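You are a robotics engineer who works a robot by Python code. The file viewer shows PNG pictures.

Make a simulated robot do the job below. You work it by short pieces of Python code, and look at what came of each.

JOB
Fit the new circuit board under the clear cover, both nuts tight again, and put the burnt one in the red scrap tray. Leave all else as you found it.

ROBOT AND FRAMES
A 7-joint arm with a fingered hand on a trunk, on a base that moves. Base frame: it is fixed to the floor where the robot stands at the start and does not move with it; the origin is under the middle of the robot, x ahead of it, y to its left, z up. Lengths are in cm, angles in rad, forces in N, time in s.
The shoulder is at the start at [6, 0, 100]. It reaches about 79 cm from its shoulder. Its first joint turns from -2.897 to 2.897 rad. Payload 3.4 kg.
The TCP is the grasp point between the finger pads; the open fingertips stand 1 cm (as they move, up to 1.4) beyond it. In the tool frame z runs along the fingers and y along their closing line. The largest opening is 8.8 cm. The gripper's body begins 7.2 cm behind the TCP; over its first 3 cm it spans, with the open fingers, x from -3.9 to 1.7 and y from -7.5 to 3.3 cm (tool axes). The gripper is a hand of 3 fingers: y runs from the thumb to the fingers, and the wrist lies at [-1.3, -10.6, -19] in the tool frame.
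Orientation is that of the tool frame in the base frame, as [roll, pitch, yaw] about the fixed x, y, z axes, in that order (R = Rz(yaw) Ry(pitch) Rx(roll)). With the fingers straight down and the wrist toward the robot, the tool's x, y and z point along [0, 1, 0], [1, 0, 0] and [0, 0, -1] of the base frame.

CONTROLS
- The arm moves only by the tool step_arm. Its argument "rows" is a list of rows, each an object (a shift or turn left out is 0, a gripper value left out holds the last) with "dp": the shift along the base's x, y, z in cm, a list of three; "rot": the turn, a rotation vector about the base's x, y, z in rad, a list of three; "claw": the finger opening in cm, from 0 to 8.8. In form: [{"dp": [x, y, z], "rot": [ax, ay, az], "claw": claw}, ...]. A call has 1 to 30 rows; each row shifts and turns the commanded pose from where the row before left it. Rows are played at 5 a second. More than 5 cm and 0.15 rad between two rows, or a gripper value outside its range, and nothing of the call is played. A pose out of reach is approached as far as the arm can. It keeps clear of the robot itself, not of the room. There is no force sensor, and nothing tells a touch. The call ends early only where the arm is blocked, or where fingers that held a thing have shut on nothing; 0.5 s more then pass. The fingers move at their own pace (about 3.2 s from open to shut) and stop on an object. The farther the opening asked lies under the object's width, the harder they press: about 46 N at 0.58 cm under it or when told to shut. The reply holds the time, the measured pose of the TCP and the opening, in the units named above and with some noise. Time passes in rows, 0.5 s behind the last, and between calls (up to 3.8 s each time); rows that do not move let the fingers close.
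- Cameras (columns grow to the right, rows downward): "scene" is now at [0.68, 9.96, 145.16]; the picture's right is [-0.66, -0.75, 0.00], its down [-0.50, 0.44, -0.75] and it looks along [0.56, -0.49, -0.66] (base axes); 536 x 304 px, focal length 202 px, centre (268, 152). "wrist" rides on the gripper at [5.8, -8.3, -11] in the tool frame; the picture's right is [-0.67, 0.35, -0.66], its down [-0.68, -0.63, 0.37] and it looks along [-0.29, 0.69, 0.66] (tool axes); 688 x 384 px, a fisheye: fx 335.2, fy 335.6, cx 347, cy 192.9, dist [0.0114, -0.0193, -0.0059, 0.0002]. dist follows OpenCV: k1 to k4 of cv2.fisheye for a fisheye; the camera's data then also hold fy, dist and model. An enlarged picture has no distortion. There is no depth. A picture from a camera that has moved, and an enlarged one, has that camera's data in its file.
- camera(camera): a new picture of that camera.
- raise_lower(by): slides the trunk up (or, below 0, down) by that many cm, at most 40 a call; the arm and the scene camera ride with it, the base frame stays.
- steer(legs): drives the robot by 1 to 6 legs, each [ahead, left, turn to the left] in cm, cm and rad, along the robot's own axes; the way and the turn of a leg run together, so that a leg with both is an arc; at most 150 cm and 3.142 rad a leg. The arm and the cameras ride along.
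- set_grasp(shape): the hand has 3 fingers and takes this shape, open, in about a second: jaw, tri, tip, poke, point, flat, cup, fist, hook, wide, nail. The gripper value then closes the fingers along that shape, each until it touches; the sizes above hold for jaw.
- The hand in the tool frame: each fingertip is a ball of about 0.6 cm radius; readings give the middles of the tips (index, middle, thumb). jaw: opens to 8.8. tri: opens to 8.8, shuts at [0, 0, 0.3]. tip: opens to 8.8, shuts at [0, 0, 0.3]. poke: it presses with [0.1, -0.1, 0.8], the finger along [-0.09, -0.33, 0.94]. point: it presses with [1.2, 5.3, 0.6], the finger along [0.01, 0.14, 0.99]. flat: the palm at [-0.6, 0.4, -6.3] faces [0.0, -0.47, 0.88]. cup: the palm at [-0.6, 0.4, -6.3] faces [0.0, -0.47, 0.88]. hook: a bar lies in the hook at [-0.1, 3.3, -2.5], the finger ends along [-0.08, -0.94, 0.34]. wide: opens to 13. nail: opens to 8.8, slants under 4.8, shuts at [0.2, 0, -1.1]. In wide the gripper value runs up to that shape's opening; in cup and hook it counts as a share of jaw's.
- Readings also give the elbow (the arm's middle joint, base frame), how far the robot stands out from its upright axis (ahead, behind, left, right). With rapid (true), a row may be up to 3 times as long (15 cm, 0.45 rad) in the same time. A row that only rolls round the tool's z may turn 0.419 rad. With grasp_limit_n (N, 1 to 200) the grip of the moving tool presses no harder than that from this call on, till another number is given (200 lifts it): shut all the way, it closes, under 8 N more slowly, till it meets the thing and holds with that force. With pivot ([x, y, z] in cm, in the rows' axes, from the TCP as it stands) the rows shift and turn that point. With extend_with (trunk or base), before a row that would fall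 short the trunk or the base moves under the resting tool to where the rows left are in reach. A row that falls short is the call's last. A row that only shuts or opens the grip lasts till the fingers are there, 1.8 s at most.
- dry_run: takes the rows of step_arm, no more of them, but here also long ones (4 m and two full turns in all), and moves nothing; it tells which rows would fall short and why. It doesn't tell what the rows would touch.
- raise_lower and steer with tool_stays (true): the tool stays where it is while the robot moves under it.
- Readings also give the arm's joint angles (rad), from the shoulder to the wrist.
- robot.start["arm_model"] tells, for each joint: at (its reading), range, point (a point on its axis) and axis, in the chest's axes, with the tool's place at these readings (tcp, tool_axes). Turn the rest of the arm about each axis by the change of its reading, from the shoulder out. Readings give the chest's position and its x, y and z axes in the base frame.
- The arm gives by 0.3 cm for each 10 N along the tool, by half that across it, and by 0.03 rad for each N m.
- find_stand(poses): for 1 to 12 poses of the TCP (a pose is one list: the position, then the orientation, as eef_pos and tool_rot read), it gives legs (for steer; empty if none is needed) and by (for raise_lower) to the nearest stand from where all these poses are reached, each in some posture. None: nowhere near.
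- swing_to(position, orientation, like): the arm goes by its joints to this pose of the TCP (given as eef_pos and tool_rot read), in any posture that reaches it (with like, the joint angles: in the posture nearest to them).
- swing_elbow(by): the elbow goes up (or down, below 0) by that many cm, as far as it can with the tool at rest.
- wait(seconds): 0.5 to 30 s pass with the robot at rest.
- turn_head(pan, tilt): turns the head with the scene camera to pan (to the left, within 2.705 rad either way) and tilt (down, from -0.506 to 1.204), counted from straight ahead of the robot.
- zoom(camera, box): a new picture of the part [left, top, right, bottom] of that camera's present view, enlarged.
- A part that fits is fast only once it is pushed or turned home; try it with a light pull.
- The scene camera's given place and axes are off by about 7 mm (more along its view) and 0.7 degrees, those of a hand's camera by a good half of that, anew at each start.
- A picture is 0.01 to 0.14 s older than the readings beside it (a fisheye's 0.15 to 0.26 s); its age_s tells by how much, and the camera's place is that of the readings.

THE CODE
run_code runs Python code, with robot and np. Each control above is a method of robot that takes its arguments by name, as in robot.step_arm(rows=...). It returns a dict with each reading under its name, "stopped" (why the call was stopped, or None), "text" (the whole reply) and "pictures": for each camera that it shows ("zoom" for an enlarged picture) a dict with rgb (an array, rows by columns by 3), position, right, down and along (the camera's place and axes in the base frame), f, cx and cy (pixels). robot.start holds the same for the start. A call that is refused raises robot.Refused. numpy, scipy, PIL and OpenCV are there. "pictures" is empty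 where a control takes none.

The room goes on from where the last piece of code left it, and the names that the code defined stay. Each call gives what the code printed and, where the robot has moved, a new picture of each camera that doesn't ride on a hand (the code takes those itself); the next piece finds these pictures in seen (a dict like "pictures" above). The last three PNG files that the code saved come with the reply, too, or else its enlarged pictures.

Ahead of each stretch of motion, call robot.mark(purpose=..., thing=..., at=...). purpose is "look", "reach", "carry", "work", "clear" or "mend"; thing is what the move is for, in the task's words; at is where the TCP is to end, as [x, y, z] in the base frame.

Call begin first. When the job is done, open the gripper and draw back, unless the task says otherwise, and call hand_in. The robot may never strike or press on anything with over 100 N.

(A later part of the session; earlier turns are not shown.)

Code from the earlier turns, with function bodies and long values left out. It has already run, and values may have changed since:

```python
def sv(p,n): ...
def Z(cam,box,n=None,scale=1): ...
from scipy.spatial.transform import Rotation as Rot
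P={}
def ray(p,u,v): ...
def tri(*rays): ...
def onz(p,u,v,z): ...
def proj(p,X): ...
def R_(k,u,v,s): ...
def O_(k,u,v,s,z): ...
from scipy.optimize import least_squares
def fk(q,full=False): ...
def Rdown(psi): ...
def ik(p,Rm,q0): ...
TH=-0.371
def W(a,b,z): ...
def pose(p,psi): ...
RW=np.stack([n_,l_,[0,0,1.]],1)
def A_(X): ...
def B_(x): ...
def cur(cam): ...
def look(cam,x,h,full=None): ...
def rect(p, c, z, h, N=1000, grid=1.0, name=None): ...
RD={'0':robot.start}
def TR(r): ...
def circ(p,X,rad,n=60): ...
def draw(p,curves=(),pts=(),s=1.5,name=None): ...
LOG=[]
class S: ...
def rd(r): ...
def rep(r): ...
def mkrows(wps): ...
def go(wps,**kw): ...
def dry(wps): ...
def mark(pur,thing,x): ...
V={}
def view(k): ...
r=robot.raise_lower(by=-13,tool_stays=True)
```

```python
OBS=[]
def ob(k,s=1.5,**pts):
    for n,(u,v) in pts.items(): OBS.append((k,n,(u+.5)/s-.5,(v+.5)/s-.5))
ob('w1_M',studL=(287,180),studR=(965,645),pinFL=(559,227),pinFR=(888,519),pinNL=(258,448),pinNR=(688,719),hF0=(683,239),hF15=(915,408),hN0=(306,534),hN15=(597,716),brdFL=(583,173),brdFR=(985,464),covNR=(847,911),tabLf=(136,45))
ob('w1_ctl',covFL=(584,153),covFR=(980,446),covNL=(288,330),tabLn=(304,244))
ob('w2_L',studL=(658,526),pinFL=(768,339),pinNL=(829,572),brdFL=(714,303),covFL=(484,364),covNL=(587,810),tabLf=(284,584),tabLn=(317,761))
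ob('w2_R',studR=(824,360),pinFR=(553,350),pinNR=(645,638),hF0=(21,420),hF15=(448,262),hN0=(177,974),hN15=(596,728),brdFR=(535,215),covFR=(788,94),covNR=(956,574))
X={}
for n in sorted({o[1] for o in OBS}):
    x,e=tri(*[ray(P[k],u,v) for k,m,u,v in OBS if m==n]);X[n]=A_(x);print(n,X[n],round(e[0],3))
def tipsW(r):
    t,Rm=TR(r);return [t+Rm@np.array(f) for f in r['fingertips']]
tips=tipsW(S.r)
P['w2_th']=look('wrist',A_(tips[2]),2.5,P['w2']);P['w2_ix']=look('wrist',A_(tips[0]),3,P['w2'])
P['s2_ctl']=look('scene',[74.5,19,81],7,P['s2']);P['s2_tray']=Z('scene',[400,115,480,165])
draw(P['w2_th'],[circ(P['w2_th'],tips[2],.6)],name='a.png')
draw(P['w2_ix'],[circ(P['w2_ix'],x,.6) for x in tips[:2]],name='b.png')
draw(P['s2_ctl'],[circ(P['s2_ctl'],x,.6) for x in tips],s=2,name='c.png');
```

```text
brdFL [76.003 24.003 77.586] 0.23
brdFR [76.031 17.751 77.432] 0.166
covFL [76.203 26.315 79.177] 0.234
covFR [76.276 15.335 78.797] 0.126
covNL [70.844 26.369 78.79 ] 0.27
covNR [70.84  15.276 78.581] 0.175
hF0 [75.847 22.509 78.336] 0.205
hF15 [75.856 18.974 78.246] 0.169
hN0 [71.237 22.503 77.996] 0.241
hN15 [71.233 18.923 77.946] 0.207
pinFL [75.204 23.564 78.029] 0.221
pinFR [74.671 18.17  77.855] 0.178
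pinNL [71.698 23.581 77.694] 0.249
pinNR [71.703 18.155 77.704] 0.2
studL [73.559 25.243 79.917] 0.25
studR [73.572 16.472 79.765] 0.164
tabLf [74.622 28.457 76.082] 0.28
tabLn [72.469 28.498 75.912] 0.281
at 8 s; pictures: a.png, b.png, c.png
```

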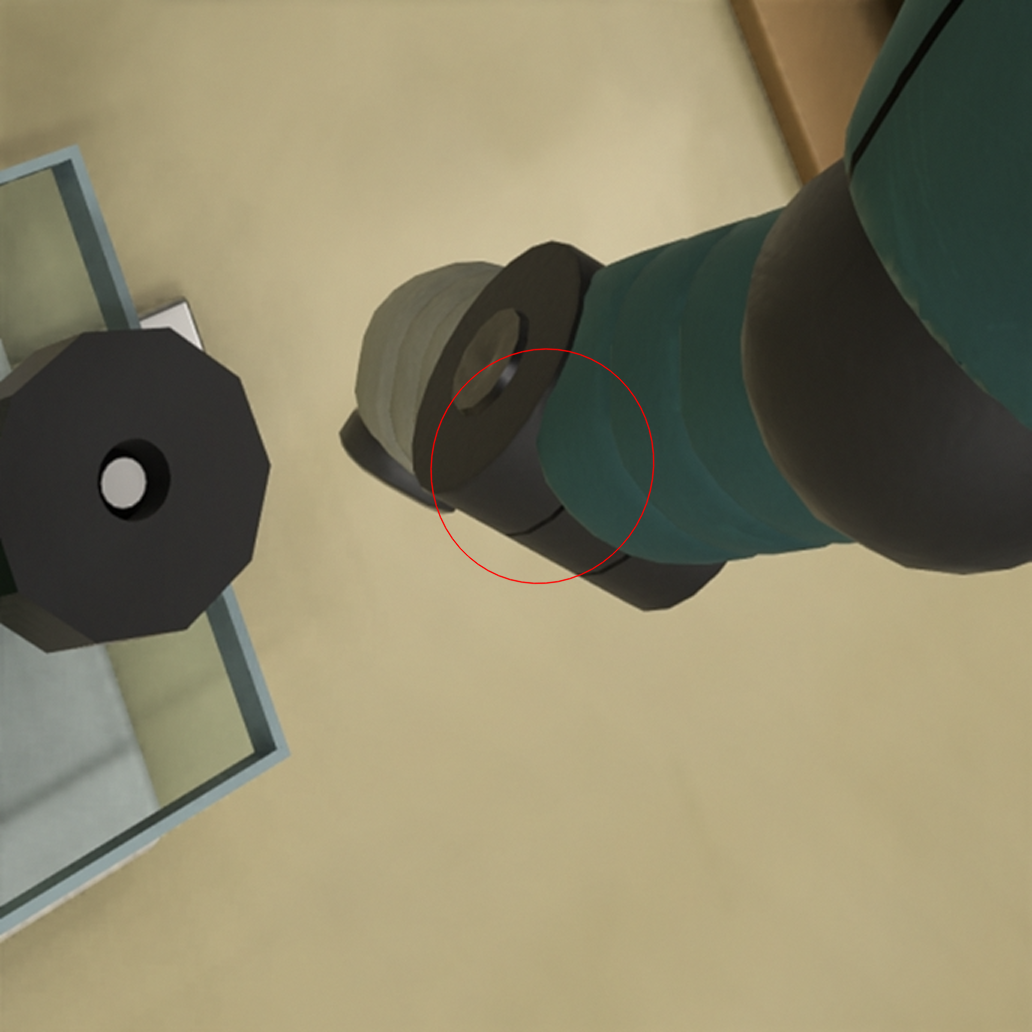

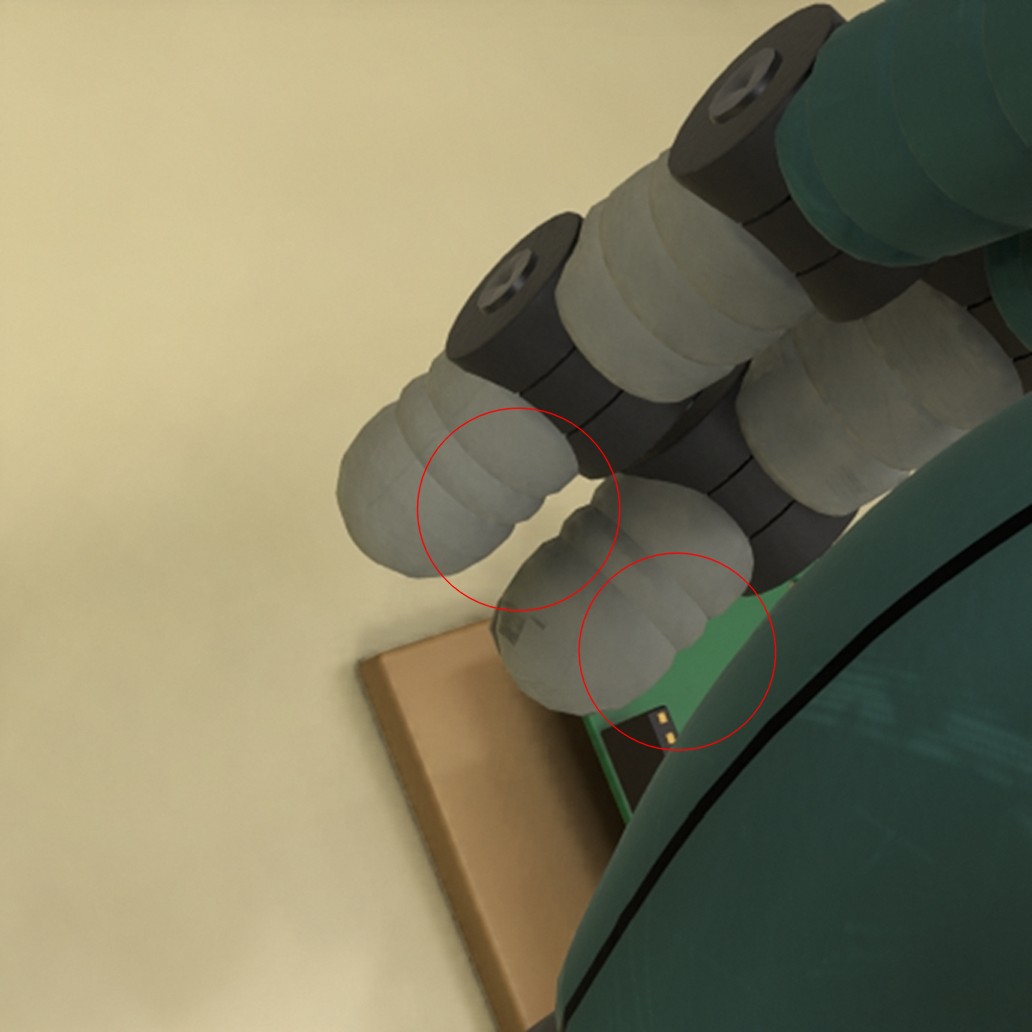

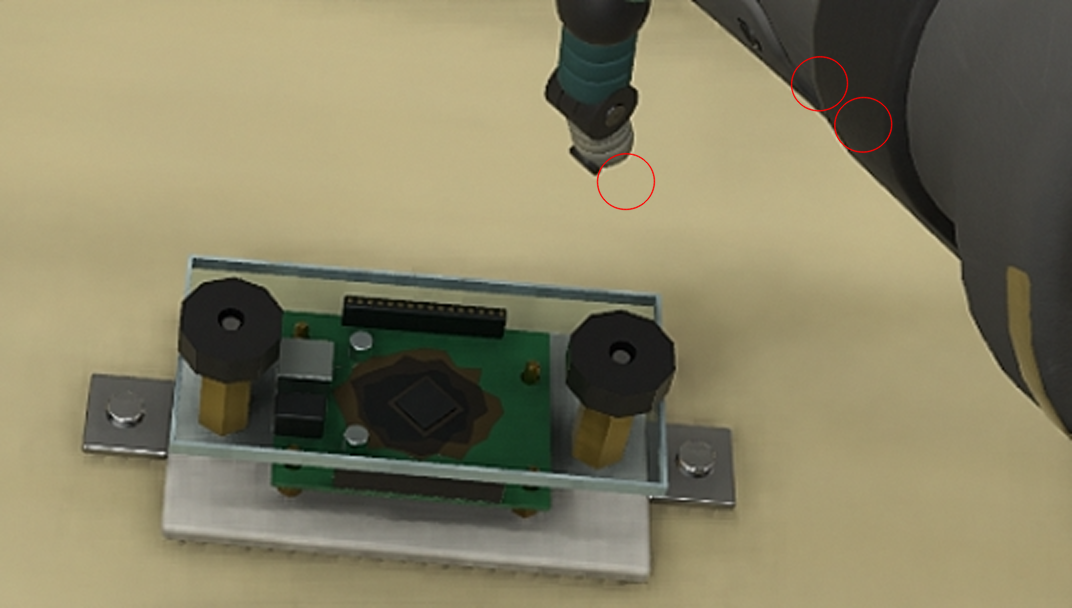

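```python
ob('w0_ctl',tabLn=(226,225),tabLf=(296,202),covNL=(351,269),pinNL=(417,432))
ob('s1_ctl',2,studL=(288,199),studR=(822,248),tabLn=(85,356),tabLf=(99,245),covNL=(204,362),covFL=(232,90),covFR=(879,148),covNR=(884,428),pinNL=(373,367),pinFL=(386,186),pinFR=(705,243),pinNR=(703,399))
ob('s2_ctl',2,studL=(231,324),studR=(621,356),tabLn=(82,450),tabLf=(92,374),covNL=(170,441),covFL=(188,255),covFR=(661,293),covNR=(668,483))
TIP=[]  # (pic, tool pos, u, v, sigma cm)
def tp(k,f,uv,sg,s=1.5): TIP.append((k,np.array(f),(uv[0]+.5)/s-.5,(uv[1]+.5)/s-.5,sg))
f1=RD['1']['fingertips'];f2=V['2']['r']['fingertips']
tp('w1_ix',f1[0],(392,490),.04);tp('w1_ix',f1[1],(535,648),.04);tp('w1_th',f1[2],(460,430),.08)
tp('w2_ix',f2[0],(427,488),.04);tp('w2_ix',f2[1],(583,626),.04);tp('w2_th',f2[2],(462,373),.06)
tp('s2_ctl',f2[2],(606,142),.08,2)
V['0']=dict(cmd=None,psi=None,r=robot.start)
def orth(M):
    U,_,Vt=np.linalg.svd(M);return U@Vt
def camR(p): return orth(np.stack([p['right'],p['down'],p['along']],1))
C0=np.array([5.8,-8.3,-11.])
def nomR():
    return orth(sum(TR(V[k]['r'])[1].T@camR(P['w'+k]) for k in V))
def dcam(p,u,v):
    o,d=ray(p,u,v);M=np.stack([p['right'],p['down'],p['along']],1);d=np.linalg.solve(M,d);return d/np.linalg.norm(d)
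def vk(k): return k[1:].split('_')[0]
EX=lambda v:Rot.from_rotvec(v).as_matrix()
LG=lambda M:Rot.from_matrix(M).as_rotvec()
SG={'1':'A'}  # scene pose groups
def sgp(v): return SG.get(v,'B')
LEVEL=[['studL','studR'],['pinFL','pinFR','pinNL','pinNR'],['hF0','hF15','hN0','hN15'],['covFL','covFR','covNL','covNR'],['tabLf','tabLn','tabRf','tabRn'],['brdFL','brdFR','brdNL','brdNR']]
class Cal: pass
def BA(verbose=True):
    Rn=nomR()
    vs=sorted({vk(o[0]) for o in OBS if o[0][0]=='w'}|{vk(o[0]) for o in TIP})
    cnt={}
    for k,n,u,v in OBS: cnt.setdefault(n,set()).add(k[0]+(vk(k) if k[0]=='w' else sgp(vk(k))))
    ns=sorted(n for n in cnt if len(cnt[n])>1)
    O=[(k,n,dcam(P[k],u,v)) for k,n,u,v in OBS if n in ns];Tp=[(k,f,dcam(P[k],u,v),sg) for k,f,u,v,sg in TIP]
    X0=[X[n] if n in X else A_(tri(*[ray(P[k],u,v) for k,m,u,v in OBS if m==n])[0]) for n in ns]
    pri={}
    for v in vs:
        t,Rm=TR(V[v]['r']);Rc=camR(P['w'+v])@Rn.T;tc=P['w'+v]['position']-Rc@C0
        pri[v]=(A_((t+tc)/2),RW.T@orth(Rm+Rc))
    sp={}
    for g in 'AB':
        ks=['s'+v for v in V if v!='0' and sgp(v)==g]
        sp[g]=(A_(np.mean([P[k]['position'] for k in ks],0)),RW.T@orth(sum(camR(P[k]) for k in ks)))
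    def un(x):
        c=C0+x[:3];Rc=EX(x[3:6])@Rn
        sc={g:(sp[g][0]+x[6:9]+(x[12:15] if g=='A' else 0),EX(x[9:12]+(x[15:18] if g=='A' else 0))@sp[g][1]) for g in sp}
        T={v:(pri[v][0]+x[21+6*i:24+6*i],EX(x[24+6*i:27+6*i])@pri[v][1]) for i,v in enumerate(vs)}
        Xs=dict(zip(ns,x[21+6*len(vs):].reshape(-1,3)))
        return c,Rc,sc,T,Xs
    def f(x,det=False):
        c,Rc,sc,T,Xs=un(x)
        cams={'w'+v:(T[v][0]+T[v][1]@c,T[v][1]@Rc) for v in vs}
        cm=lambda k: cams['w'+vk(k)] if k[0]=='w' else sc[sgp(vk(k))]
        res=[x[:3]/.4,x[3:6]/.008,x[6:9]/.9,x[9:12]/.013,x[12:15]/.15,x[15:18]/.003,x[18:21]/.2]
        for i,v in enumerate(vs):
            res+=[x[21+6*i:24+6*i]/(np.array([.5,.5,.1]) if v=='0' else .08),x[24+6*i:27+6*i]/(np.array([.002,.002,.005]) if v=='0' else .002)]
            if V[v]['cmd'] is not None and V[v].get('free',True): res.append((T[v][0]-V[v]['cmd']-x[18:21])/.1)
        D=[]
        for k,n,d in O:
            o,Rm=cm(k);y=(Xs[n]-o)@Rm;L=np.linalg.norm(y);e=(y/L-d);res.append(e/.0006);D.append((k,n,round(np.linalg.norm(e)*L,3)))
        for k,ft,d,sg in Tp:
            o,Rm=cm(k);t,Rt=T[vk(k)];y=(t+Rt@ft-o)@Rm;e=y-d*np.linalg.norm(y);res.append(e/sg);D.append((k,'tip',round(np.linalg.norm(e),3)))
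        return D if det else np.concatenate(res)
    x0=np.r_[np.zeros(21+6*len(vs)),np.ravel(X0)]
    s=least_squares(f,x0,loss='soft_l1',f_scale=2.,x_scale='jac')
    sd=np.sqrt(np.diag(np.linalg.inv(s.jac.T@s.jac)))
    Cal.c,Cal.Rc,Cal.sc,Cal.T,Xs=un(s.x);X.update(Xs);Cal.off=s.x[18:21];Cal.Rn=Rn
    if verbose:
        print('cost',s.cost,'mount',s.x[:6],'sd',sd[:6],'\nscene',s.x[6:12],'cmdoff',Cal.off)
        for i,v in enumerate(vs): print(v,s.x[21+6*i:27+6*i], None if V[v]['cmd'] is None else Cal.T[v][0]-V[v]['cmd'])
        for i,n in enumerate(ns): print(n,X[n],sd[21+6*len(vs)+3*i:][:3])
        print([d for d in f(s.x,True) if d[2]>.04])
BA()
```

```text
cost 15.780509593729022 mount [-0.044 -0.835 -0.988 -0.002 -0.004  0.   ] sd [0.083 0.082 0.084 0.003 0.004 0.005] 
scene [-0.863 -0.332 -0.028 -0.002  0.006 -0.   ] cmdoff [-0.129  0.107  0.066]
0 [ 0.307 -0.139  0.    -0.     0.    -0.001] None
1 [ 0.05   0.014 -0.023  0.    -0.001 -0.002] [-0.143  0.127  0.033]
2 [-0.03  -0.024  0.012 -0.     0.     0.002] [-0.146  0.113  0.117]
brdFL [75.724 24.212 76.813] [0.091 0.097 0.171]
brdFR [75.712 17.528 76.886] [0.078 0.084 0.164]
covFL [75.954 26.724 78.41 ] [0.097 0.104 0.159]
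covFR [75.953 14.981 78.434] [0.075 0.082 0.149]
covNL [70.197 26.717 78.473] [0.099 0.109 0.148]
covNR [70.191 15.017 78.497] [0.079 0.087 0.146]
hF0 [75.544 22.607 77.665] [0.086 0.09  0.16 ]
hF15 [75.53  18.828 77.708] [0.079 0.083 0.156]
hN0 [70.608 22.611 77.65 ] [0.089 0.095 0.155]
hN15 [70.601 18.826 77.673] [0.083 0.088 0.154]
pinFL [74.851 23.742 77.364] [0.089 0.094 0.161]
pinFR [74.253 17.987 77.395] [0.078 0.083 0.156]
pinNL [71.101 23.754 77.326] [0.091 0.099 0.154]
pinNR [71.095 18.004 77.391] [0.081 0.087 0.154]
studL [73.081 25.539 79.472] [0.091 0.099 0.144]
studR [73.069 16.211 79.533] [0.074 0.081 0.138]
tabLf [74.229 28.959 75.39 ] [0.106 0.121 0.175]
tabLn [71.922 28.978 75.331] [0.107 0.122 0.171]
[('s1_ctl', 'covNL', np.float64(0.058)), ('w2_th', 'tip', np.float64(0.085)), ('s2_ctl', 'tip', np.float64(0.097))]
at 8 s; pictures: none, as the robot has not moved
```

```python
def off(psi,G): return Rdown(psi)@np.array([G[0],G[1],0.])
def path(wps,G=(0,0)):
    # waypoints for tool point G -> one-row waypoints for TCP
    out=[];psi=S.psi;g=S.p+off(psi,G)
    for (g1,psi1,c1,n) in wps:
        g1=g.copy() if g1 is None else np.array(g1,float);psi1=psi if psi1 is None else psi1
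        for i in range(1,n+1):
            ps=psi+(psi1-psi)*i/n;out.append((g+(g1-g)*i/n-off(ps,G),ps,c1,1))
        g,psi=g1,psi1
    return out
def shiftcmd(d):
    S.p=S.p+d
    for v in V.values():
        if v['cmd'] is not None: v['cmd']=v['cmd']+d
    for l in LOG: l['cmd']=l['cmd']+d
shiftcmd(np.array([-.13,.12,.08]))
GN=(-.22,.05)
go(path([([73.07,16.21,82.3],-2.1,None,8)],GN))
view('3');sv(P['w3'],'a.png')
def cal(p,v=None,T=None):
    # picture with calibrated pose
    t,Rm=T if T is not None else Cal.T[v]
    Rc=RW@Rm@Cal.Rc;q=dict(p);q.update(position=B_(t+Rm@Cal.c),right=Rc[:,0],down=Rc[:,1],along=Rc[:,2]);return q
def Tcmd(): return S.p.copy(),Rdown(S.psi)
def lookw(x,h,v): return look('wrist',x,h,cal(P['w'+v],T=Tcmd()))
P['w3_L']=lookw([73.1,24.5,77.5],4,'3');P['w3_R']=lookw([73.1,17.5,79],4.6,'3')
draw(P['w3_L'],name='b.png');draw(P['w3_R'],name='c.png');
```

```text
t=10.4 cmd [73.285 16.142 82.3  ] -2.100 | meas-cmd [ 0.051 -0.135  0.02 ] -0.003 tilt [-0.004 -0.001] gap 4.28 tips [[0.51, 2.73, 0.31], [-0.9, 2.87, 0.34], [-0.02, -2.83, 0.16]] q [0.0, 0.389, 0.49, 1.618, -0.492, 1.761, 2.669] chest 86.96 stop None
at 10 s; pictures: scene, a.png, b.png, c.png
```

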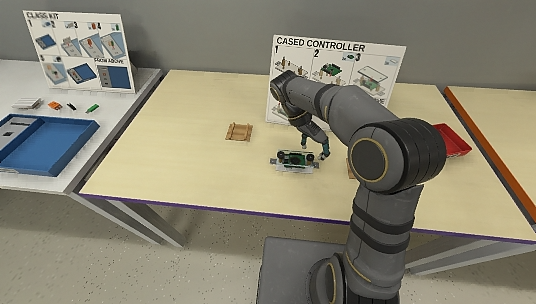

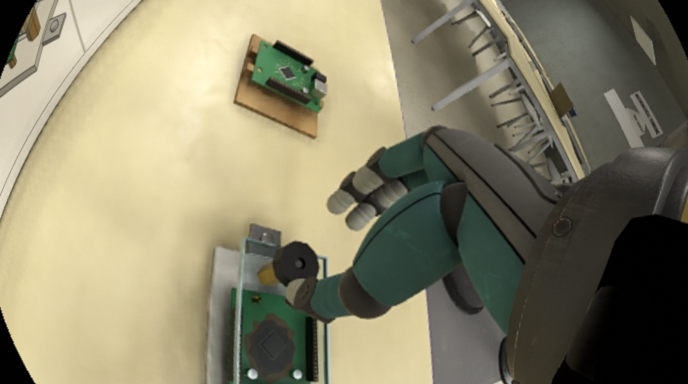

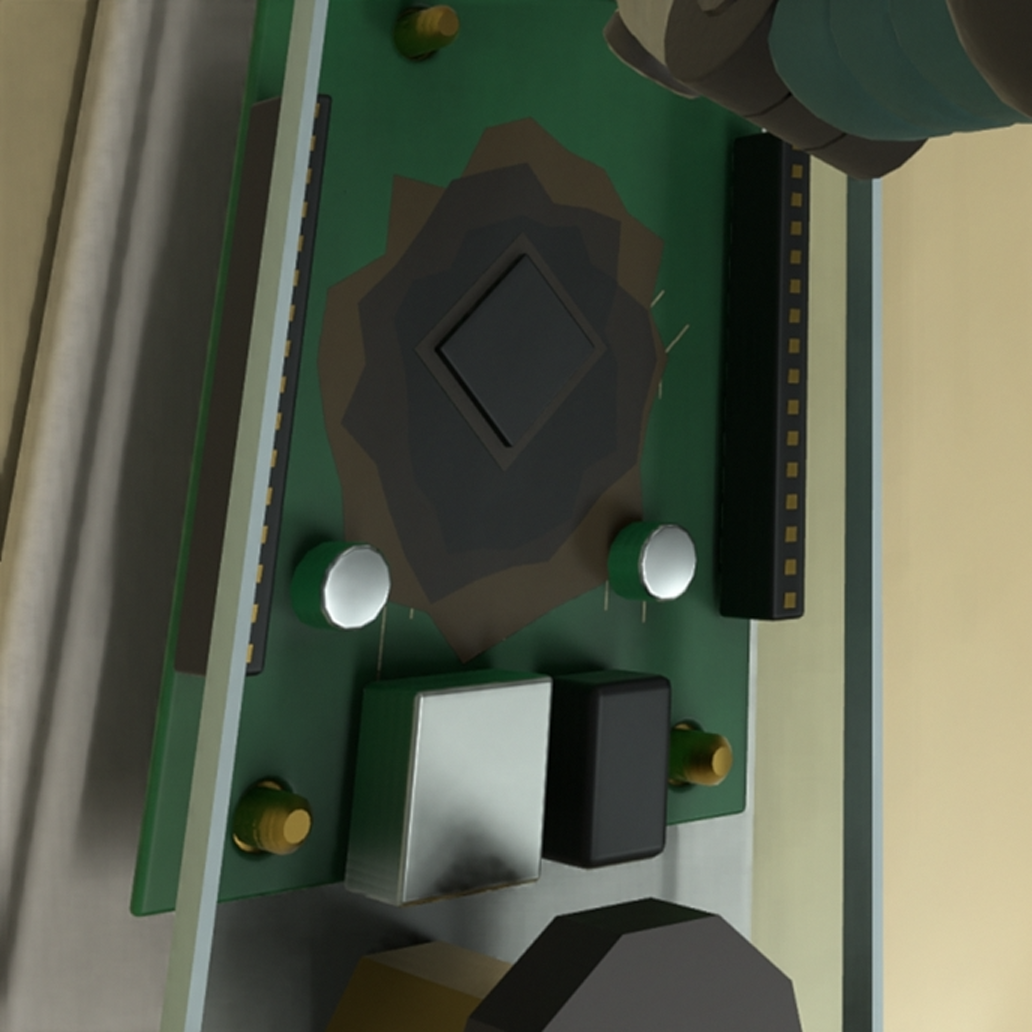

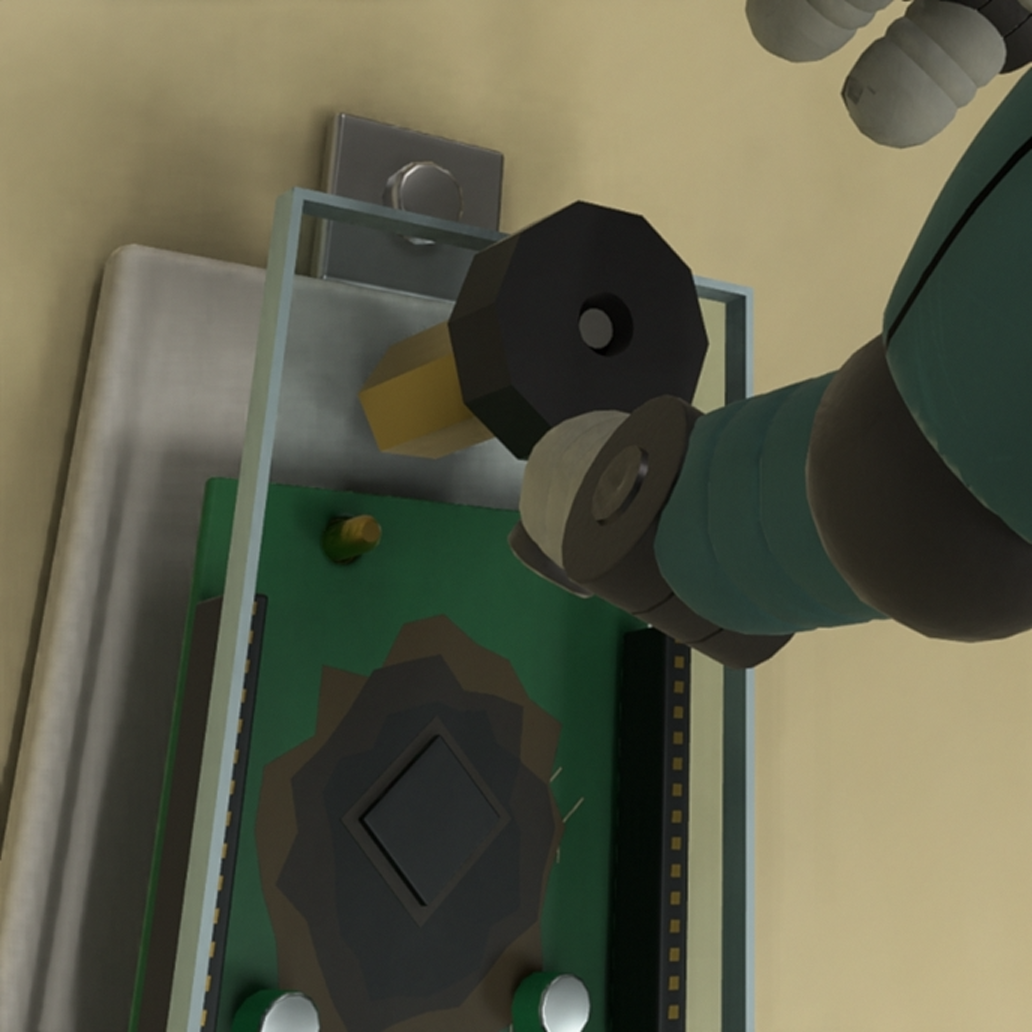

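```python
ob('w3_L',pinFL=(297,827),pinNL=(722,761),pinFR=(446,21),hN0=(790,600),brdFL=(143,914),brdNL=(746,812))
ob('w3_R',studR=(596,328),pinFR=(369,530),covFR=(295,186),covNR=(753,288),brdFR=(214,478),tabRf=(342,113),tabRn=(503,153))
ob('w2_L',brdNL=(801,633))
ob('w1_ctl',tabRf=(966,555),tabRn=(909,633))
ob('s2_ctl',2,tabRf=(732,429),tabRn=(735,503))
P['s3_ctl']=Z('scene',[284,138,338,168]);draw(P['s3_ctl'],s=2,name='a.png')
P['w3_new']=Z('wrist',[228,28,338,140]);draw(P['w3_new'],name='b.png')
draw(P['s1b_new'],s=2,name='c.png')
BA()
```

```text
cost 36.71191373620952 mount [-0.071 -0.875 -1.064 -0.002 -0.001 -0.   ] sd [0.07  0.071 0.068 0.003 0.003 0.004] 
scene [-1.159 -0.494 -0.075  0.003  0.002 -0.   ] cmdoff [-0.036 -0.035  0.011]
0 [ 0.374 -0.11   0.006 -0.     0.    -0.   ] None
1 [ 0.039 -0.012 -0.032  0.    -0.    -0.006] [-0.023 -0.018 -0.055]
2 [-0.078 -0.018  0.002  0.     0.    -0.001] [-0.064 -0.001  0.027]
3 [ 0.038  0.044  0.025 -0.001 -0.     0.01 ] [-0.031 -0.097  0.062]
brdFL [75.713 24.278 76.812] [0.072 0.072 0.114]
brdFR [75.692 17.572 76.827] [0.058 0.058 0.114]
brdNL [70.401 24.313 76.795] [0.079 0.076 0.119]
covFL [75.951 26.8   78.427] [0.08  0.08  0.118]
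covFR [75.915 15.03  78.426] [0.054 0.058 0.105]
covNL [70.181 26.805 78.497] [0.084 0.084 0.108]
covNR [70.143 15.08  78.46 ] [0.062 0.062 0.105]
hF0 [75.532 22.673 77.65 ] [0.068 0.066 0.122]
hF15 [75.507 18.881 77.678] [0.06  0.06  0.119]
hN0 [70.582 22.693 77.644] [0.073 0.07  0.109]
hN15 [70.563 18.896 77.645] [0.065 0.063 0.117]
pinFL [74.844 23.816 77.337] [0.071 0.07  0.111]
pinFR [74.23  18.023 77.332] [0.058 0.058 0.11 ]
pinNL [71.077 23.838 77.359] [0.075 0.073 0.11 ]
pinNR [71.057 18.071 77.361] [0.063 0.062 0.116]
studL [73.065 25.615 79.489] [0.076 0.076 0.106]
studR [73.03  16.26  79.514] [0.056 0.057 0.098]
tabLf [74.232 29.055 75.406] [0.089 0.093 0.129]
tabLn [71.92  29.078 75.351] [0.09  0.094 0.125]
tabRf [74.175 12.879 75.524] [0.058 0.063 0.127]
tabRn [71.887 12.845 75.466] [0.061 0.065 0.126]
[('s1_ctl', 'covNL', np.float64(0.042)), ('s2_ctl', 'covNR', np.float64(0.051)), ('s2_ctl', 'tabRf', np.float64(0.088)), ('w2_th', 'tip', np.float64(0.075)), ('s2_ctl', 'tip', np.float64(0.092))]
at 10 s; pictures: a.png, b.png, c.png
```

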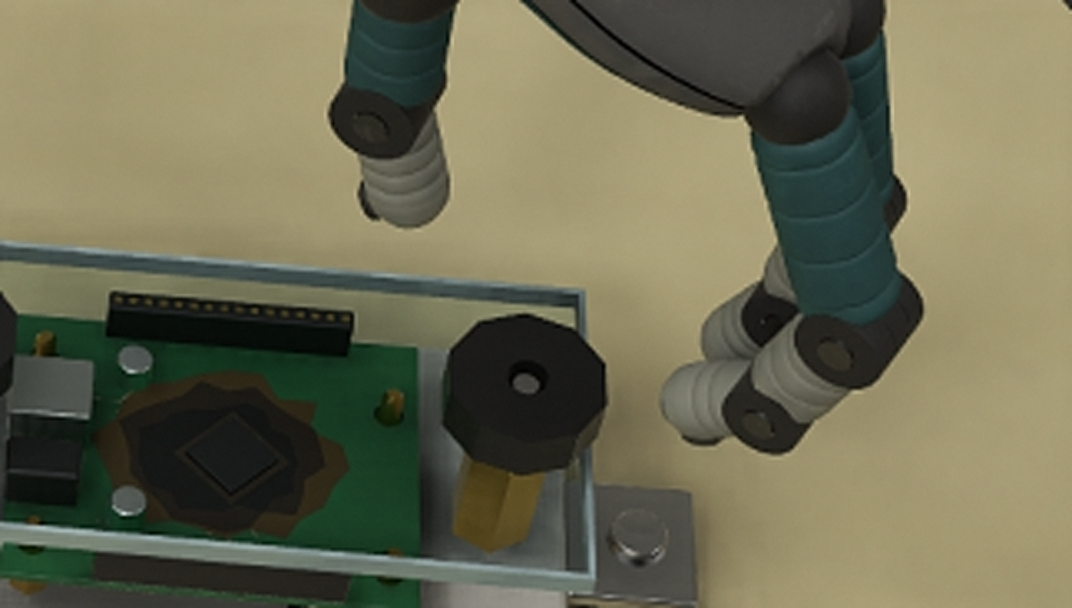

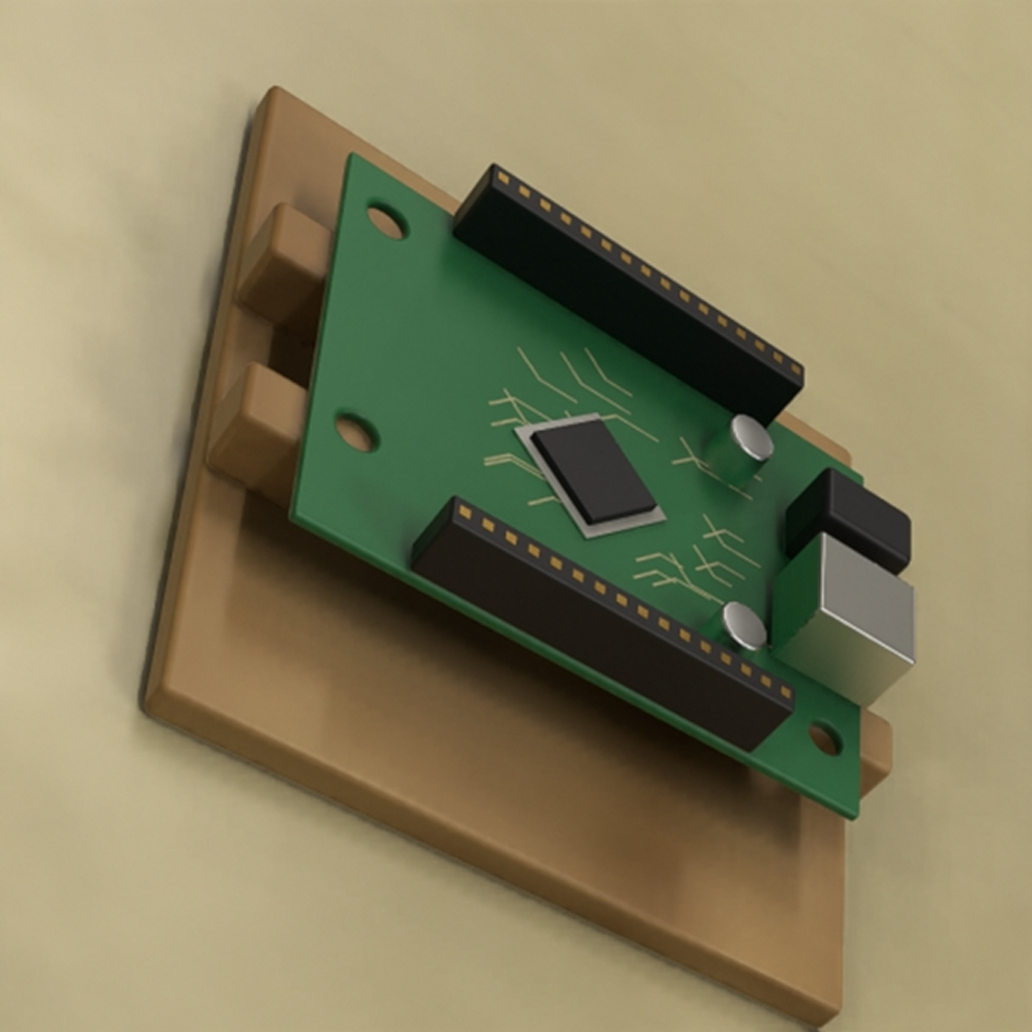

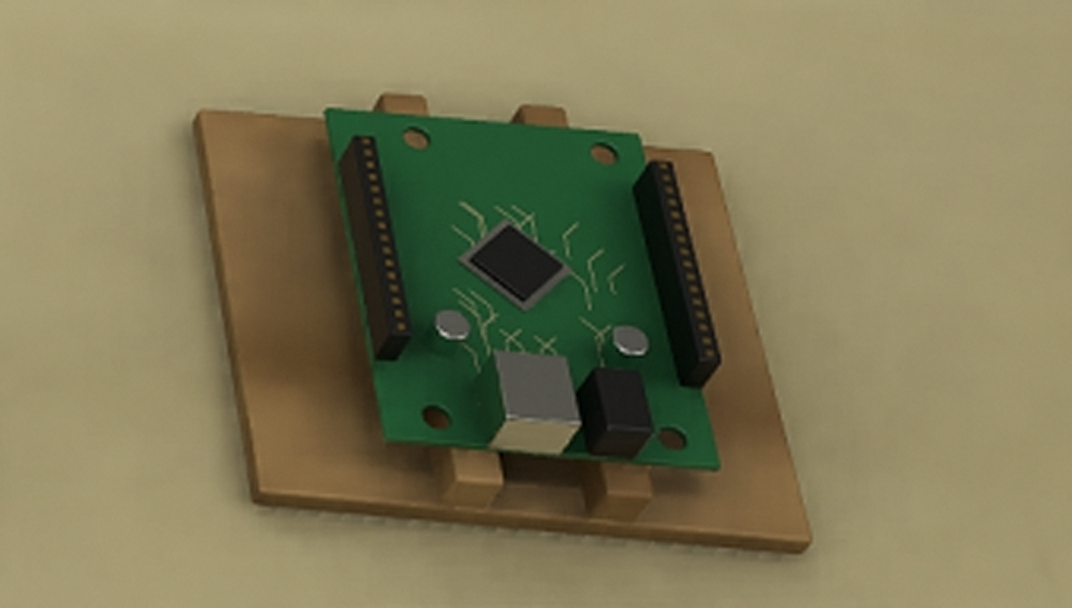

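```python
f3=V['3']['r']['fingertips']
tp('s3_ctl',f3[2],(408,186),.05,2);tp('s3_ctl',f3[0],(700,400),.05,2)
ob('s3_ctl',2,studR=(526,384),covFR=(586,290),covNR=(596,575),tabRf=(691,491),pinFR=(395,393),pinFL=(44,335))
OBS[:]=[o for o in OBS if not(o[0]=='s2_ctl' and o[1]=='tabRf')]
ob('w3_new',nFR=(356,430),nNR=(388,219),nFL=(826,737),nhF15=(465,512),nhF0=(786,692),nhN15=(503,177),nhN0=(796,369),ncNR=(352,152),ncFR=(295,514),ncFL=(858,814))
ob('s1b_new',2,nFR=(416,138),nNR=(603,153),nFL=(436,417),nNL=(672,438),nhF15=(366,141),nhF0=(401,327),nhN15=(663,166),nhN0=(709,355),ncNR=(640,134),ncFR=(325,108),ncFL=(385,438),ncNL=(720,466))
ob('s1_new',2,nFR=(476,114),nNR=(669,131),nFL=(484,420),nNL=(724,444),ncNR=(706,110),ncFR=(384,83),ncFL=(432,442),ncNL=(772,474))
ob('w1_th',nFR=(676,778),nNR=(857,909),ncFR=(607,674),ncNR=(908,895),nhF15=(609,799))
ob('w0_new',nFL=(369,392),nNL=(488,600),nNR=(597,396),ncNL=(499,653),ncFL=(330,360),ncNR=(625,415))
import inspect
SIG_ROT=np.array([.003,.003,.006])
def BA(verbose=True,show=None):
    Rn=nomR()
    vs=sorted({vk(o[0]) for o in OBS if o[0][0]=='w'}|{vk(o[0]) for o in TIP})
    cnt={}
    for k,n,u,v in OBS: cnt.setdefault(n,set()).add(k[0]+(vk(k) if k[0]=='w' else sgp(vk(k))))
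    ns=sorted(n for n in cnt if len(cnt[n])>1)
    O=[(k,n,dcam(P[k],u,v)) for k,n,u,v in OBS if n in ns];Tp=[(k,f,dcam(P[k],u,v),sg) for k,f,u,v,sg in TIP]
    X0=[X[n] if n in X else A_(tri(*[ray(P[k],u,v) for k,m,u,v in OBS if m==n])[0]) for n in ns]
    pri={}
    for v in vs:
        t,Rm=TR(V[v]['r']);Rc=camR(P['w'+v])@Rn.T;tc=P['w'+v]['position']-Rc@C0
        pri[v]=(A_((t+tc)/2),RW.T@orth(Rm+Rc))
    sp={}
    for g in 'AB':
        ks=['s'+v for v in V if v!='0' and sgp(v)==g]
        sp[g]=(A_(np.mean([P[k]['position'] for k in ks],0)),RW.T@orth(sum(camR(P[k]) for k in ks)))
    def un(x):
        c=C0+x[:3];Rc=EX(x[3:6])@Rn
        sc={g:(sp[g][0]+x[6:9]+(x[12:15] if g=='A' else 0),EX(x[9:12]+(x[15:18] if g=='A' else 0))@sp[g][1]) for g in sp}
        T={v:(pri[v][0]+x[21+6*i:24+6*i],EX(x[24+6*i:27+6*i])@pri[v][1]) for i,v in enumerate(vs)}
        Xs=dict(zip(ns,x[21+6*len(vs):].reshape(-1,3)))
        return c,Rc,sc,T,Xs
    ck=[('w'+vk(k)) if k[0]=='w' else sgp(vk(k)) for k,n,d in O];Dd=np.array([o[2] for o in O]);ni=[ns.index(o[1]) for o in O]
    def f(x,det=False):
        c,Rc,sc,T,Xs=un(x)
        cams={'w'+v:(T[v][0]+T[v][1]@c,T[v][1]@Rc) for v in vs};cams.update(sc)
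        cm=lambda k: cams['w'+vk(k)] if k[0]=='w' else sc[sgp(vk(k))]
        res=[x[:3]/.8,x[3:6]/.008,x[6:9]/1.,x[9:12]/.013,x[12:15]/.15,x[15:18]/.003,x[18:21]/.2]
        for i,v in enumerate(vs):
            res+=[x[21+6*i:24+6*i]/(np.array([.5,.5,.1]) if v=='0' else .1),x[24+6*i:27+6*i]/SIG_ROT]
            if V[v]['cmd'] is not None and V[v].get('free',True): res.append((T[v][0]-V[v]['cmd']-x[18:21])/.1)
        y=np.einsum('ij,ijk->ik',x[21+6*len(vs):].reshape(-1,3)[ni]-np.array([cams[k][0] for k in ck]),np.array([cams[k][1] for k in ck]))
        L=np.linalg.norm(y,axis=1);e=y/L[:,None]-Dd;res.append(e.ravel()/.0006)
        D=[(o[0],o[1],round(float(a),3)) for o,a in zip(O,np.linalg.norm(e,axis=1)*L)] if det else []
        for k,ft,d,sg in Tp:
            o,Rm=cm(k);t,Rt=T[vk(k)];y=(t+Rt@ft-o)@Rm;e=y-d*np.linalg.norm(y);res.append(e/sg);D.append((k,'tip',round(float(np.linalg.norm(e)),3)))
        for g in LEVEL:
            z=np.array([Xs[n][2] for n in g if n in Xs])
            if len(z)>1: res.append((z-z.mean())/.03)
        return D if det else np.concatenate(res)
    x0=np.r_[np.zeros(21+6*len(vs)),np.ravel(X0)]
    s=least_squares(f,x0,loss='soft_l1',f_scale=2.,x_scale='jac')
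    sd=np.sqrt(np.diag(np.linalg.inv(s.jac.T@s.jac)))
    Cal.c,Cal.Rc,Cal.sc,T,Xs=un(s.x);Cal.T.update(T);X.update(Xs);Cal.off=s.x[18:21];Cal.Rn=Rn
    if verbose:
        print('cost',s.cost,'mount',s.x[:6],'sd',sd[:6],'\nscene',s.x[6:12],'cmdoff',Cal.off)
        for i,v in enumerate(vs): print(v,s.x[21+6*i:27+6*i], None if V[v]['cmd'] is None else (Cal.T[v][0]-V[v]['cmd'],LG(Cal.T[v][1]@Rdown(V[v]['psi']).T)))
        for i,n in enumerate(ns):
            if show is None or n.startswith(show): print(n,X[n])
        print([d for d in f(s.x,True) if d[2]>.04])
LEVEL+=[['nFR','nNR','nFL','nNL','ncFR','ncNR','ncFL','ncNL'],['nhF0','nhF15','nhN0','nhN15']]
BA()
def CP(k):
    if k[0]=='w': return cal(P[k],vk(k))
    t,Rm=Cal.sc[sgp(vk(k))];Rc=RW@Rm;q=dict(P[k]);q.update(position=B_(t),right=Rc[:,0],down=Rc[:,1],along=Rc[:,2]);return q
def cr(k,u,v,s=1.5): return ray(CP(k),(u+.5)/s-.5,(v+.5)/s-.5)
def cz(k,u,v,z,s=1.5): return A_(onz(CP(k),(u+.5)/s-.5,(v+.5)/s-.5,z))
x,e=tri(cr('w2_R',833,357),cr('w3_R',606,324),cr('s3_ctl',527,377,2),cr('w1_M',969,643));print('nut top',A_(x),e);nt=A_(x)
for uv in [(793,243),(860,238),(917,280),(940,350),(923,424),(870,477),(741,447),(716,372)]:
    d=cz('w2_R',*uv,nt[2])-nt;print(np.hypot(*d[:2]).round(3),np.degrees(np.arctan2(d[1],d[0])).round(1))
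print('nut bottom',A_(tri(cr('w2_R',681,380),cr('w3_R',463,402))[0]))
```

```text
cost 91.03868802427039 mount [-0.121 -0.911 -1.103 -0.002  0.001 -0.003] sd [0.066 0.063 0.063 0.002 0.002 0.004] 
scene [-0.948 -0.654  0.105  0.004  0.006  0.003] cmdoff [-0.034 -0.033  0.002]
0 [ 0.266 -0.139  0.031  0.001 -0.002 -0.004] None
1 [ 0.066 -0.017 -0.053 -0.    -0.001 -0.007] (array([ 0.004, -0.023, -0.077]), array([-0.002, -0.002, -0.007]))
2 [-0.07  -0.025 -0.009  0.     0.002 -0.001] (array([-0.056, -0.008,  0.016]), array([-0.003, -0.003,  0.   ]))
3 [ 0.01   0.064  0.028  0.    -0.002  0.012] (array([-0.058, -0.077,  0.066]), array([0.   , 0.002, 0.01 ]))
brdFL [75.697 24.307 76.883]
brdFR [75.695 17.608 76.873]
brdNL [70.398 24.321 76.861]
covFL [75.929 26.821 78.497]
covFR [75.922 15.07  78.477]
covNL [70.17  26.815 78.536]
covNR [70.161 15.099 78.501]
hF0 [75.524 22.7   77.702]
hF15 [75.51  18.908 77.706]
hN0 [70.58  22.706 77.699]
hN15 [70.569 18.917 77.699]
nFL [70.13   0.933 76.724]
nFR [75.892  0.326 76.72 ]
nNL [70.114 -2.844 76.724]
nNR [75.883 -2.836 76.727]
ncFL [69.67   1.799 76.718]
ncFR [76.363  1.801 76.717]
ncNL [69.659 -3.503 76.724]
ncNR [76.359 -3.516 76.716]
nhF0 [71.266  1.601 77.581]
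nhF15 [75.055  1.598 77.583]
nhN0 [71.257 -3.332 77.578]
nhN15 [75.05  -3.337 77.584]
pinFL [74.831 23.843 77.411]
pinFR [74.237 18.058 77.392]
pinNL [71.069 23.851 77.41 ]
pinNR [71.065 18.094 77.408]
studL [73.052 25.63  79.554]
studR [73.036 16.288 79.558]
tabLf [74.209 29.073 75.477]
tabLn [71.899 29.087 75.447]
tabRf [74.188 12.894 75.509]
tabRn [71.91  12.863 75.483]
[('s1_ctl', 'covNL', 0.056), ('s2_ctl', 'tabLn', 0.054), ('s2_ctl', 'covNR', 0.06), ('s3_ctl', 'tabRf', 0.056), ('w2_th', 'tip', 0.061), ('s3_ctl', 'tip', 0.07), ('s3_ctl', 'tip', 1.117)]
nut top [73.035 16.28  79.733] [0.00970275772747241, 0.00692231891329377, 0.009116347130235363, 0.007769604940910961]
1.279 -0.3
1.291 -36.1
1.294 -73.6
1.294 -109.8
1.289 -145.6
1.288 178.1
1.299 108.2
1.288 72.8
nut bottom [73.328 16.743 77.378]
at 10 s; pictures: none, as the robot has not moved
```

```python
TIP.pop();tp('s3_ctl',f3[1],(700,400),.05,2)
BA(show=('stud','cov','tab'))
NR=X['studR'][:2].copy();ZC=np.mean([X[k][2] for k in LEVEL[3]]);print(NR,ZC)
go(path([([*NR,ZC+1.12],-2.2,3.6,4),(None,None,None,1)],GN))
view('4')
P['w4_R']=lookw([73.1,16.8,79],4,'4');P['s4_ctl']=Z('scene',[284,138,338,168])
draw(P['w4_R'],name='a.png');draw(P['s4_ctl'],s=2,name='b.png');
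```

```text
cost 34.632069510943026 mount [-0.105 -0.906 -1.106 -0.002  0.001 -0.002] sd [0.064 0.062 0.062 0.002 0.002 0.004] 
scene [-1.125 -0.563  0.199  0.003  0.005  0.002] cmdoff [-0.032 -0.034 -0.002]
0 [ 0.1   -0.09   0.046  0.001 -0.002 -0.004] None
1 [ 0.048 -0.025 -0.036 -0.    -0.    -0.007] (array([-0.013, -0.031, -0.059]), array([-0.002, -0.002, -0.007]))
2 [-0.072 -0.014 -0.018  0.     0.002 -0.001] (array([-0.057,  0.003,  0.007]), array([-0.003, -0.003,  0.001]))
3 [ 0.035  0.059  0.007 -0.    -0.002  0.013] (array([-0.033, -0.083,  0.044]), array([-0.   ,  0.002,  0.01 ]))
covFL [75.937 26.841 78.409]
covFR [75.921 15.045 78.389]
covNL [70.155 26.841 78.449]
covNR [70.137 15.079 78.415]
studL [73.048 25.648 79.472]
studR [73.025 16.27  79.476]
tabLf [74.212 29.103 75.378]
tabLn [71.892 29.12  75.349]
tabRf [74.178 12.862 75.41 ]
tabRn [71.89  12.833 75.384]
[('s1_ctl', 'covNL', 0.056), ('s2_ctl', 'tabLn', 0.054), ('s2_ctl', 'covNR', 0.057), ('s3_ctl', 'tabRf', 0.055), ('s1b_new', 'ncFL', 0.043), ('w2_th', 'tip', 0.064), ('s2_ctl', 'tip', 0.074), ('s3_ctl', 'tip', 0.081)]
[73.025 16.27 ] 78.41542460311842
t=12.3 cmd [73.232 16.181 79.535] -2.200 | meas-cmd [ 0.04  -0.146 -0.105] 0.003 tilt [-0.003 -0.005] gap 3.64 tips [[0.46, 2.29, 0.31], [-0.84, 2.39, 0.29], [0.01, -2.41, 0.19]] q [-0.01, 0.447, 0.463, 1.632, -0.463, 1.719, 2.77] chest 86.96 stop None
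at 12 s; pictures: scene, a.png, b.png
```

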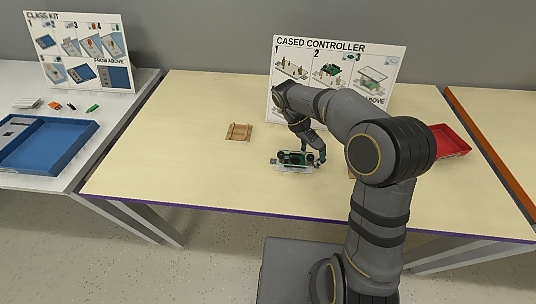

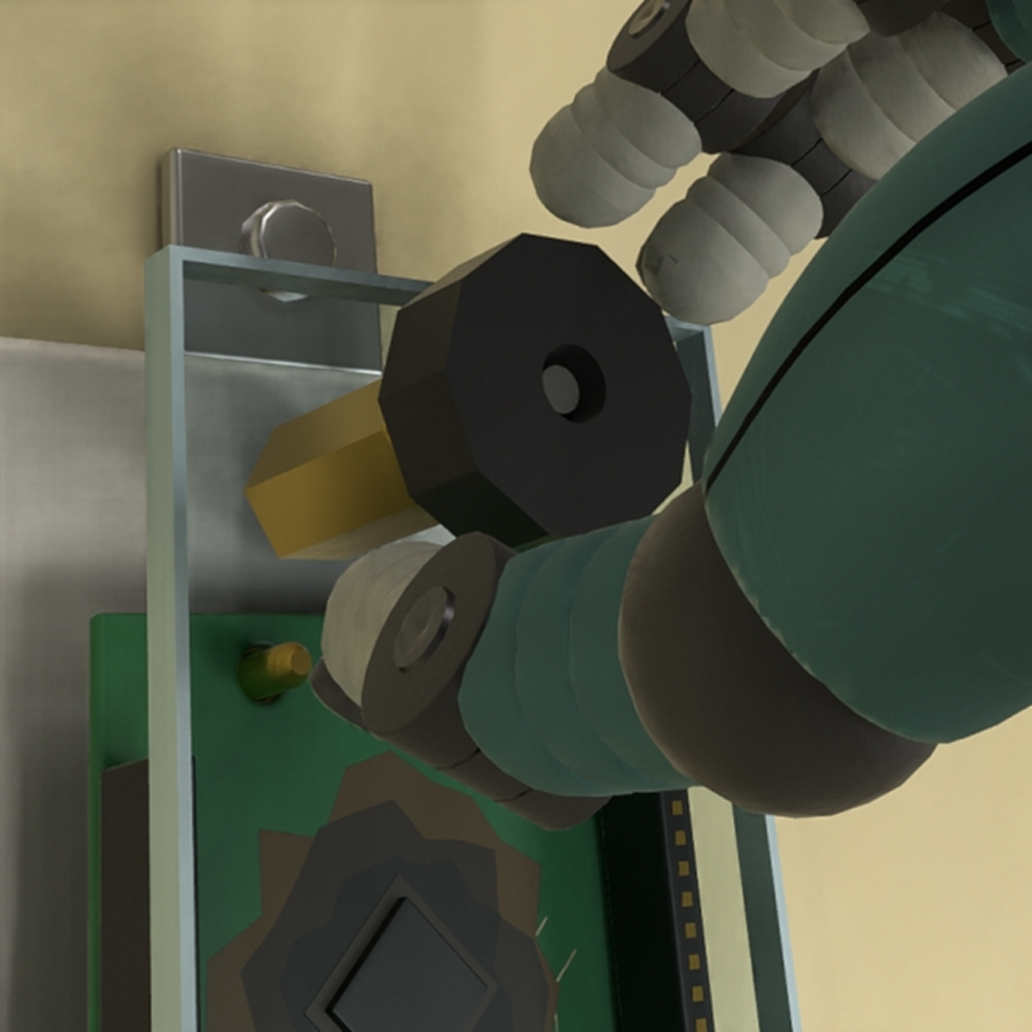

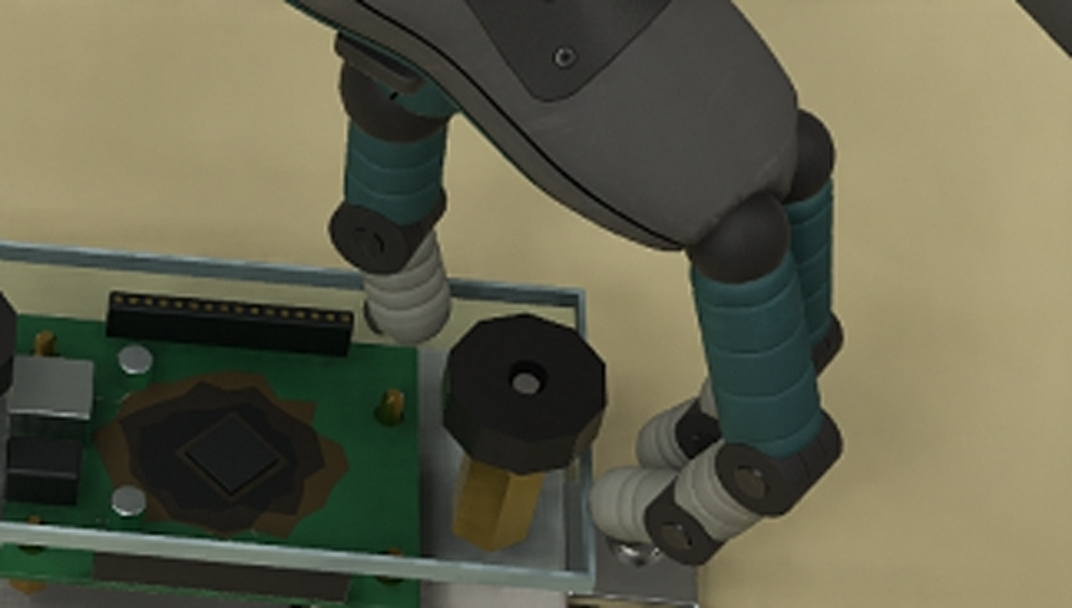

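```python
ob('w4_R',pinFR=(296,661),covFR=(169,245),covNR=(710,326),tabRf=(177,150),tabRn=(372,183),brdFR=(104,614),nutR=(574,383))
ob('w2_R',nutR=(833,357));ob('w3_R',nutR=(606,324));ob('s3_ctl',2,nutR=(527,377));ob('w1_M',nutR=(969,643))
f4=V['4']['r']['fingertips']
tp('s4_ctl',f4[2],(410,304),.05,2);tp('s4_ctl',f4[1],(629,504),.05,2)
tp('w4_R',f4[0],(591,166),.04);tp('w4_R',f4[1],(700,263),.04)
BA(show=('stud','cov','nut'))
t,Rm=Cal.T['4'];print('nut top in tool',(X['nutR']-t)@Rm)
```

```text
cost 47.912212058953415 mount [-0.14  -0.909 -1.082 -0.002  0.001 -0.004] sd [0.06  0.057 0.056 0.002 0.002 0.004] 
scene [-1.022 -0.531  0.191  0.001  0.007  0.003] cmdoff [-0.032 -0.049 -0.025]
0 [ 0.098 -0.177  0.034  0.001 -0.002 -0.004] None
1 [ 0.058 -0.027 -0.042 -0.001 -0.001 -0.006] (array([-0.003, -0.032, -0.066]), array([-0.002, -0.002, -0.006]))
2 [-0.041 -0.036 -0.037  0.     0.001 -0.   ] (array([-0.026, -0.019, -0.012]), array([-0.003, -0.004,  0.001]))
3 [ 0.075  0.006 -0.006 -0.001 -0.003  0.014] (array([ 0.008, -0.136,  0.031]), array([-0.001,  0.   ,  0.012]))
4 [-0.079  0.087  0.056  0.002  0.001 -0.002] (array([-0.122, -0.026, -0.061]), array([-0.002,  0.005,  0.001]))
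covFL [75.927 26.794 78.378]
covFR [75.945 15.    78.352]
covNL [70.149 26.779 78.418]
covNR [70.161 15.027 78.385]
nutR [73.046 16.216 79.647]
studL [73.042 25.595 79.445]
studR [73.044 16.221 79.45 ]
[('s1_ctl', 'covNL', 0.059), ('s1_ctl', 'covNR', 0.042), ('s2_ctl', 'tabLn', 0.055), ('s2_ctl', 'covNR', 0.063), ('w1_ctl', 'tabRf', 0.041), ('s3_ctl', 'tabRf', 0.05), ('s1b_new', 'ncFL', 0.043), ('w1_th', 'tip', 0.056), ('w2_th', 'tip', 0.043), ('s2_ctl', 'tip', 0.081), ('s3_ctl', 'tip', 0.102), ('s4_ctl', 'tip', 0.089), ('s4_ctl', 'tip', 0.1), ('w4_R', 'tip', 0.063), ('w4_R', 'tip', 0.057)]
nut top in tool [-0.088 -0.011 -0.172]
at 12 s; pictures: none, as the robot has not moved
```

```python
NR=X['studR'][:2].copy();GN=(-.17,.03)
mark('work','right nut',[*NR,79.55])
go([(None,None,0,1)],grasp_limit_n=25)
view('5');P['w5_R']=lookw([73.1,16.8,79],4,'5');draw(P['w5_R'],name='a.png')
go(path([([*NR,79.55],-1.75,None,3)],GN))
view('6');P['w6_R']=lookw([73.1,16.8,79],4,'6');draw(P['w6_R'],name='b.png')
P['s6_ctl']=Z('scene',[284,138,338,168]);draw(P['s6_ctl'],s=2,name='c.png');
```

```text
t=13.9 cmd [73.232 16.181 79.535] -2.200 | meas-cmd [-0.094 -0.133 -0.125] 0.003 tilt [-0.003 -0.005] gap 1.84 tips [[0.55, 1.38, 0.39], [-1.0, 1.34, 0.26], [-0.06, -1.78, 0.17]] q [-0.012, 0.449, 0.463, 1.632, -0.463, 1.719, 2.772] chest 86.96 stop None
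t=15.1 cmd [73.216 16.221 79.55 ] -1.750 | meas-cmd [-0.073 -0.16  -0.12 ] 0.002 tilt [-0.    -0.002] gap 1.64 tips [[0.61, 1.29, 0.33], [-0.84, 1.31, 0.26], [-0.02, -1.68, 0.21]] q [0.04, 0.325, 0.572, 1.813, -0.637, 1.553, 2.478] chest 86.83 stop None
at 15 s; pictures: scene, a.png, b.png, c.png
```

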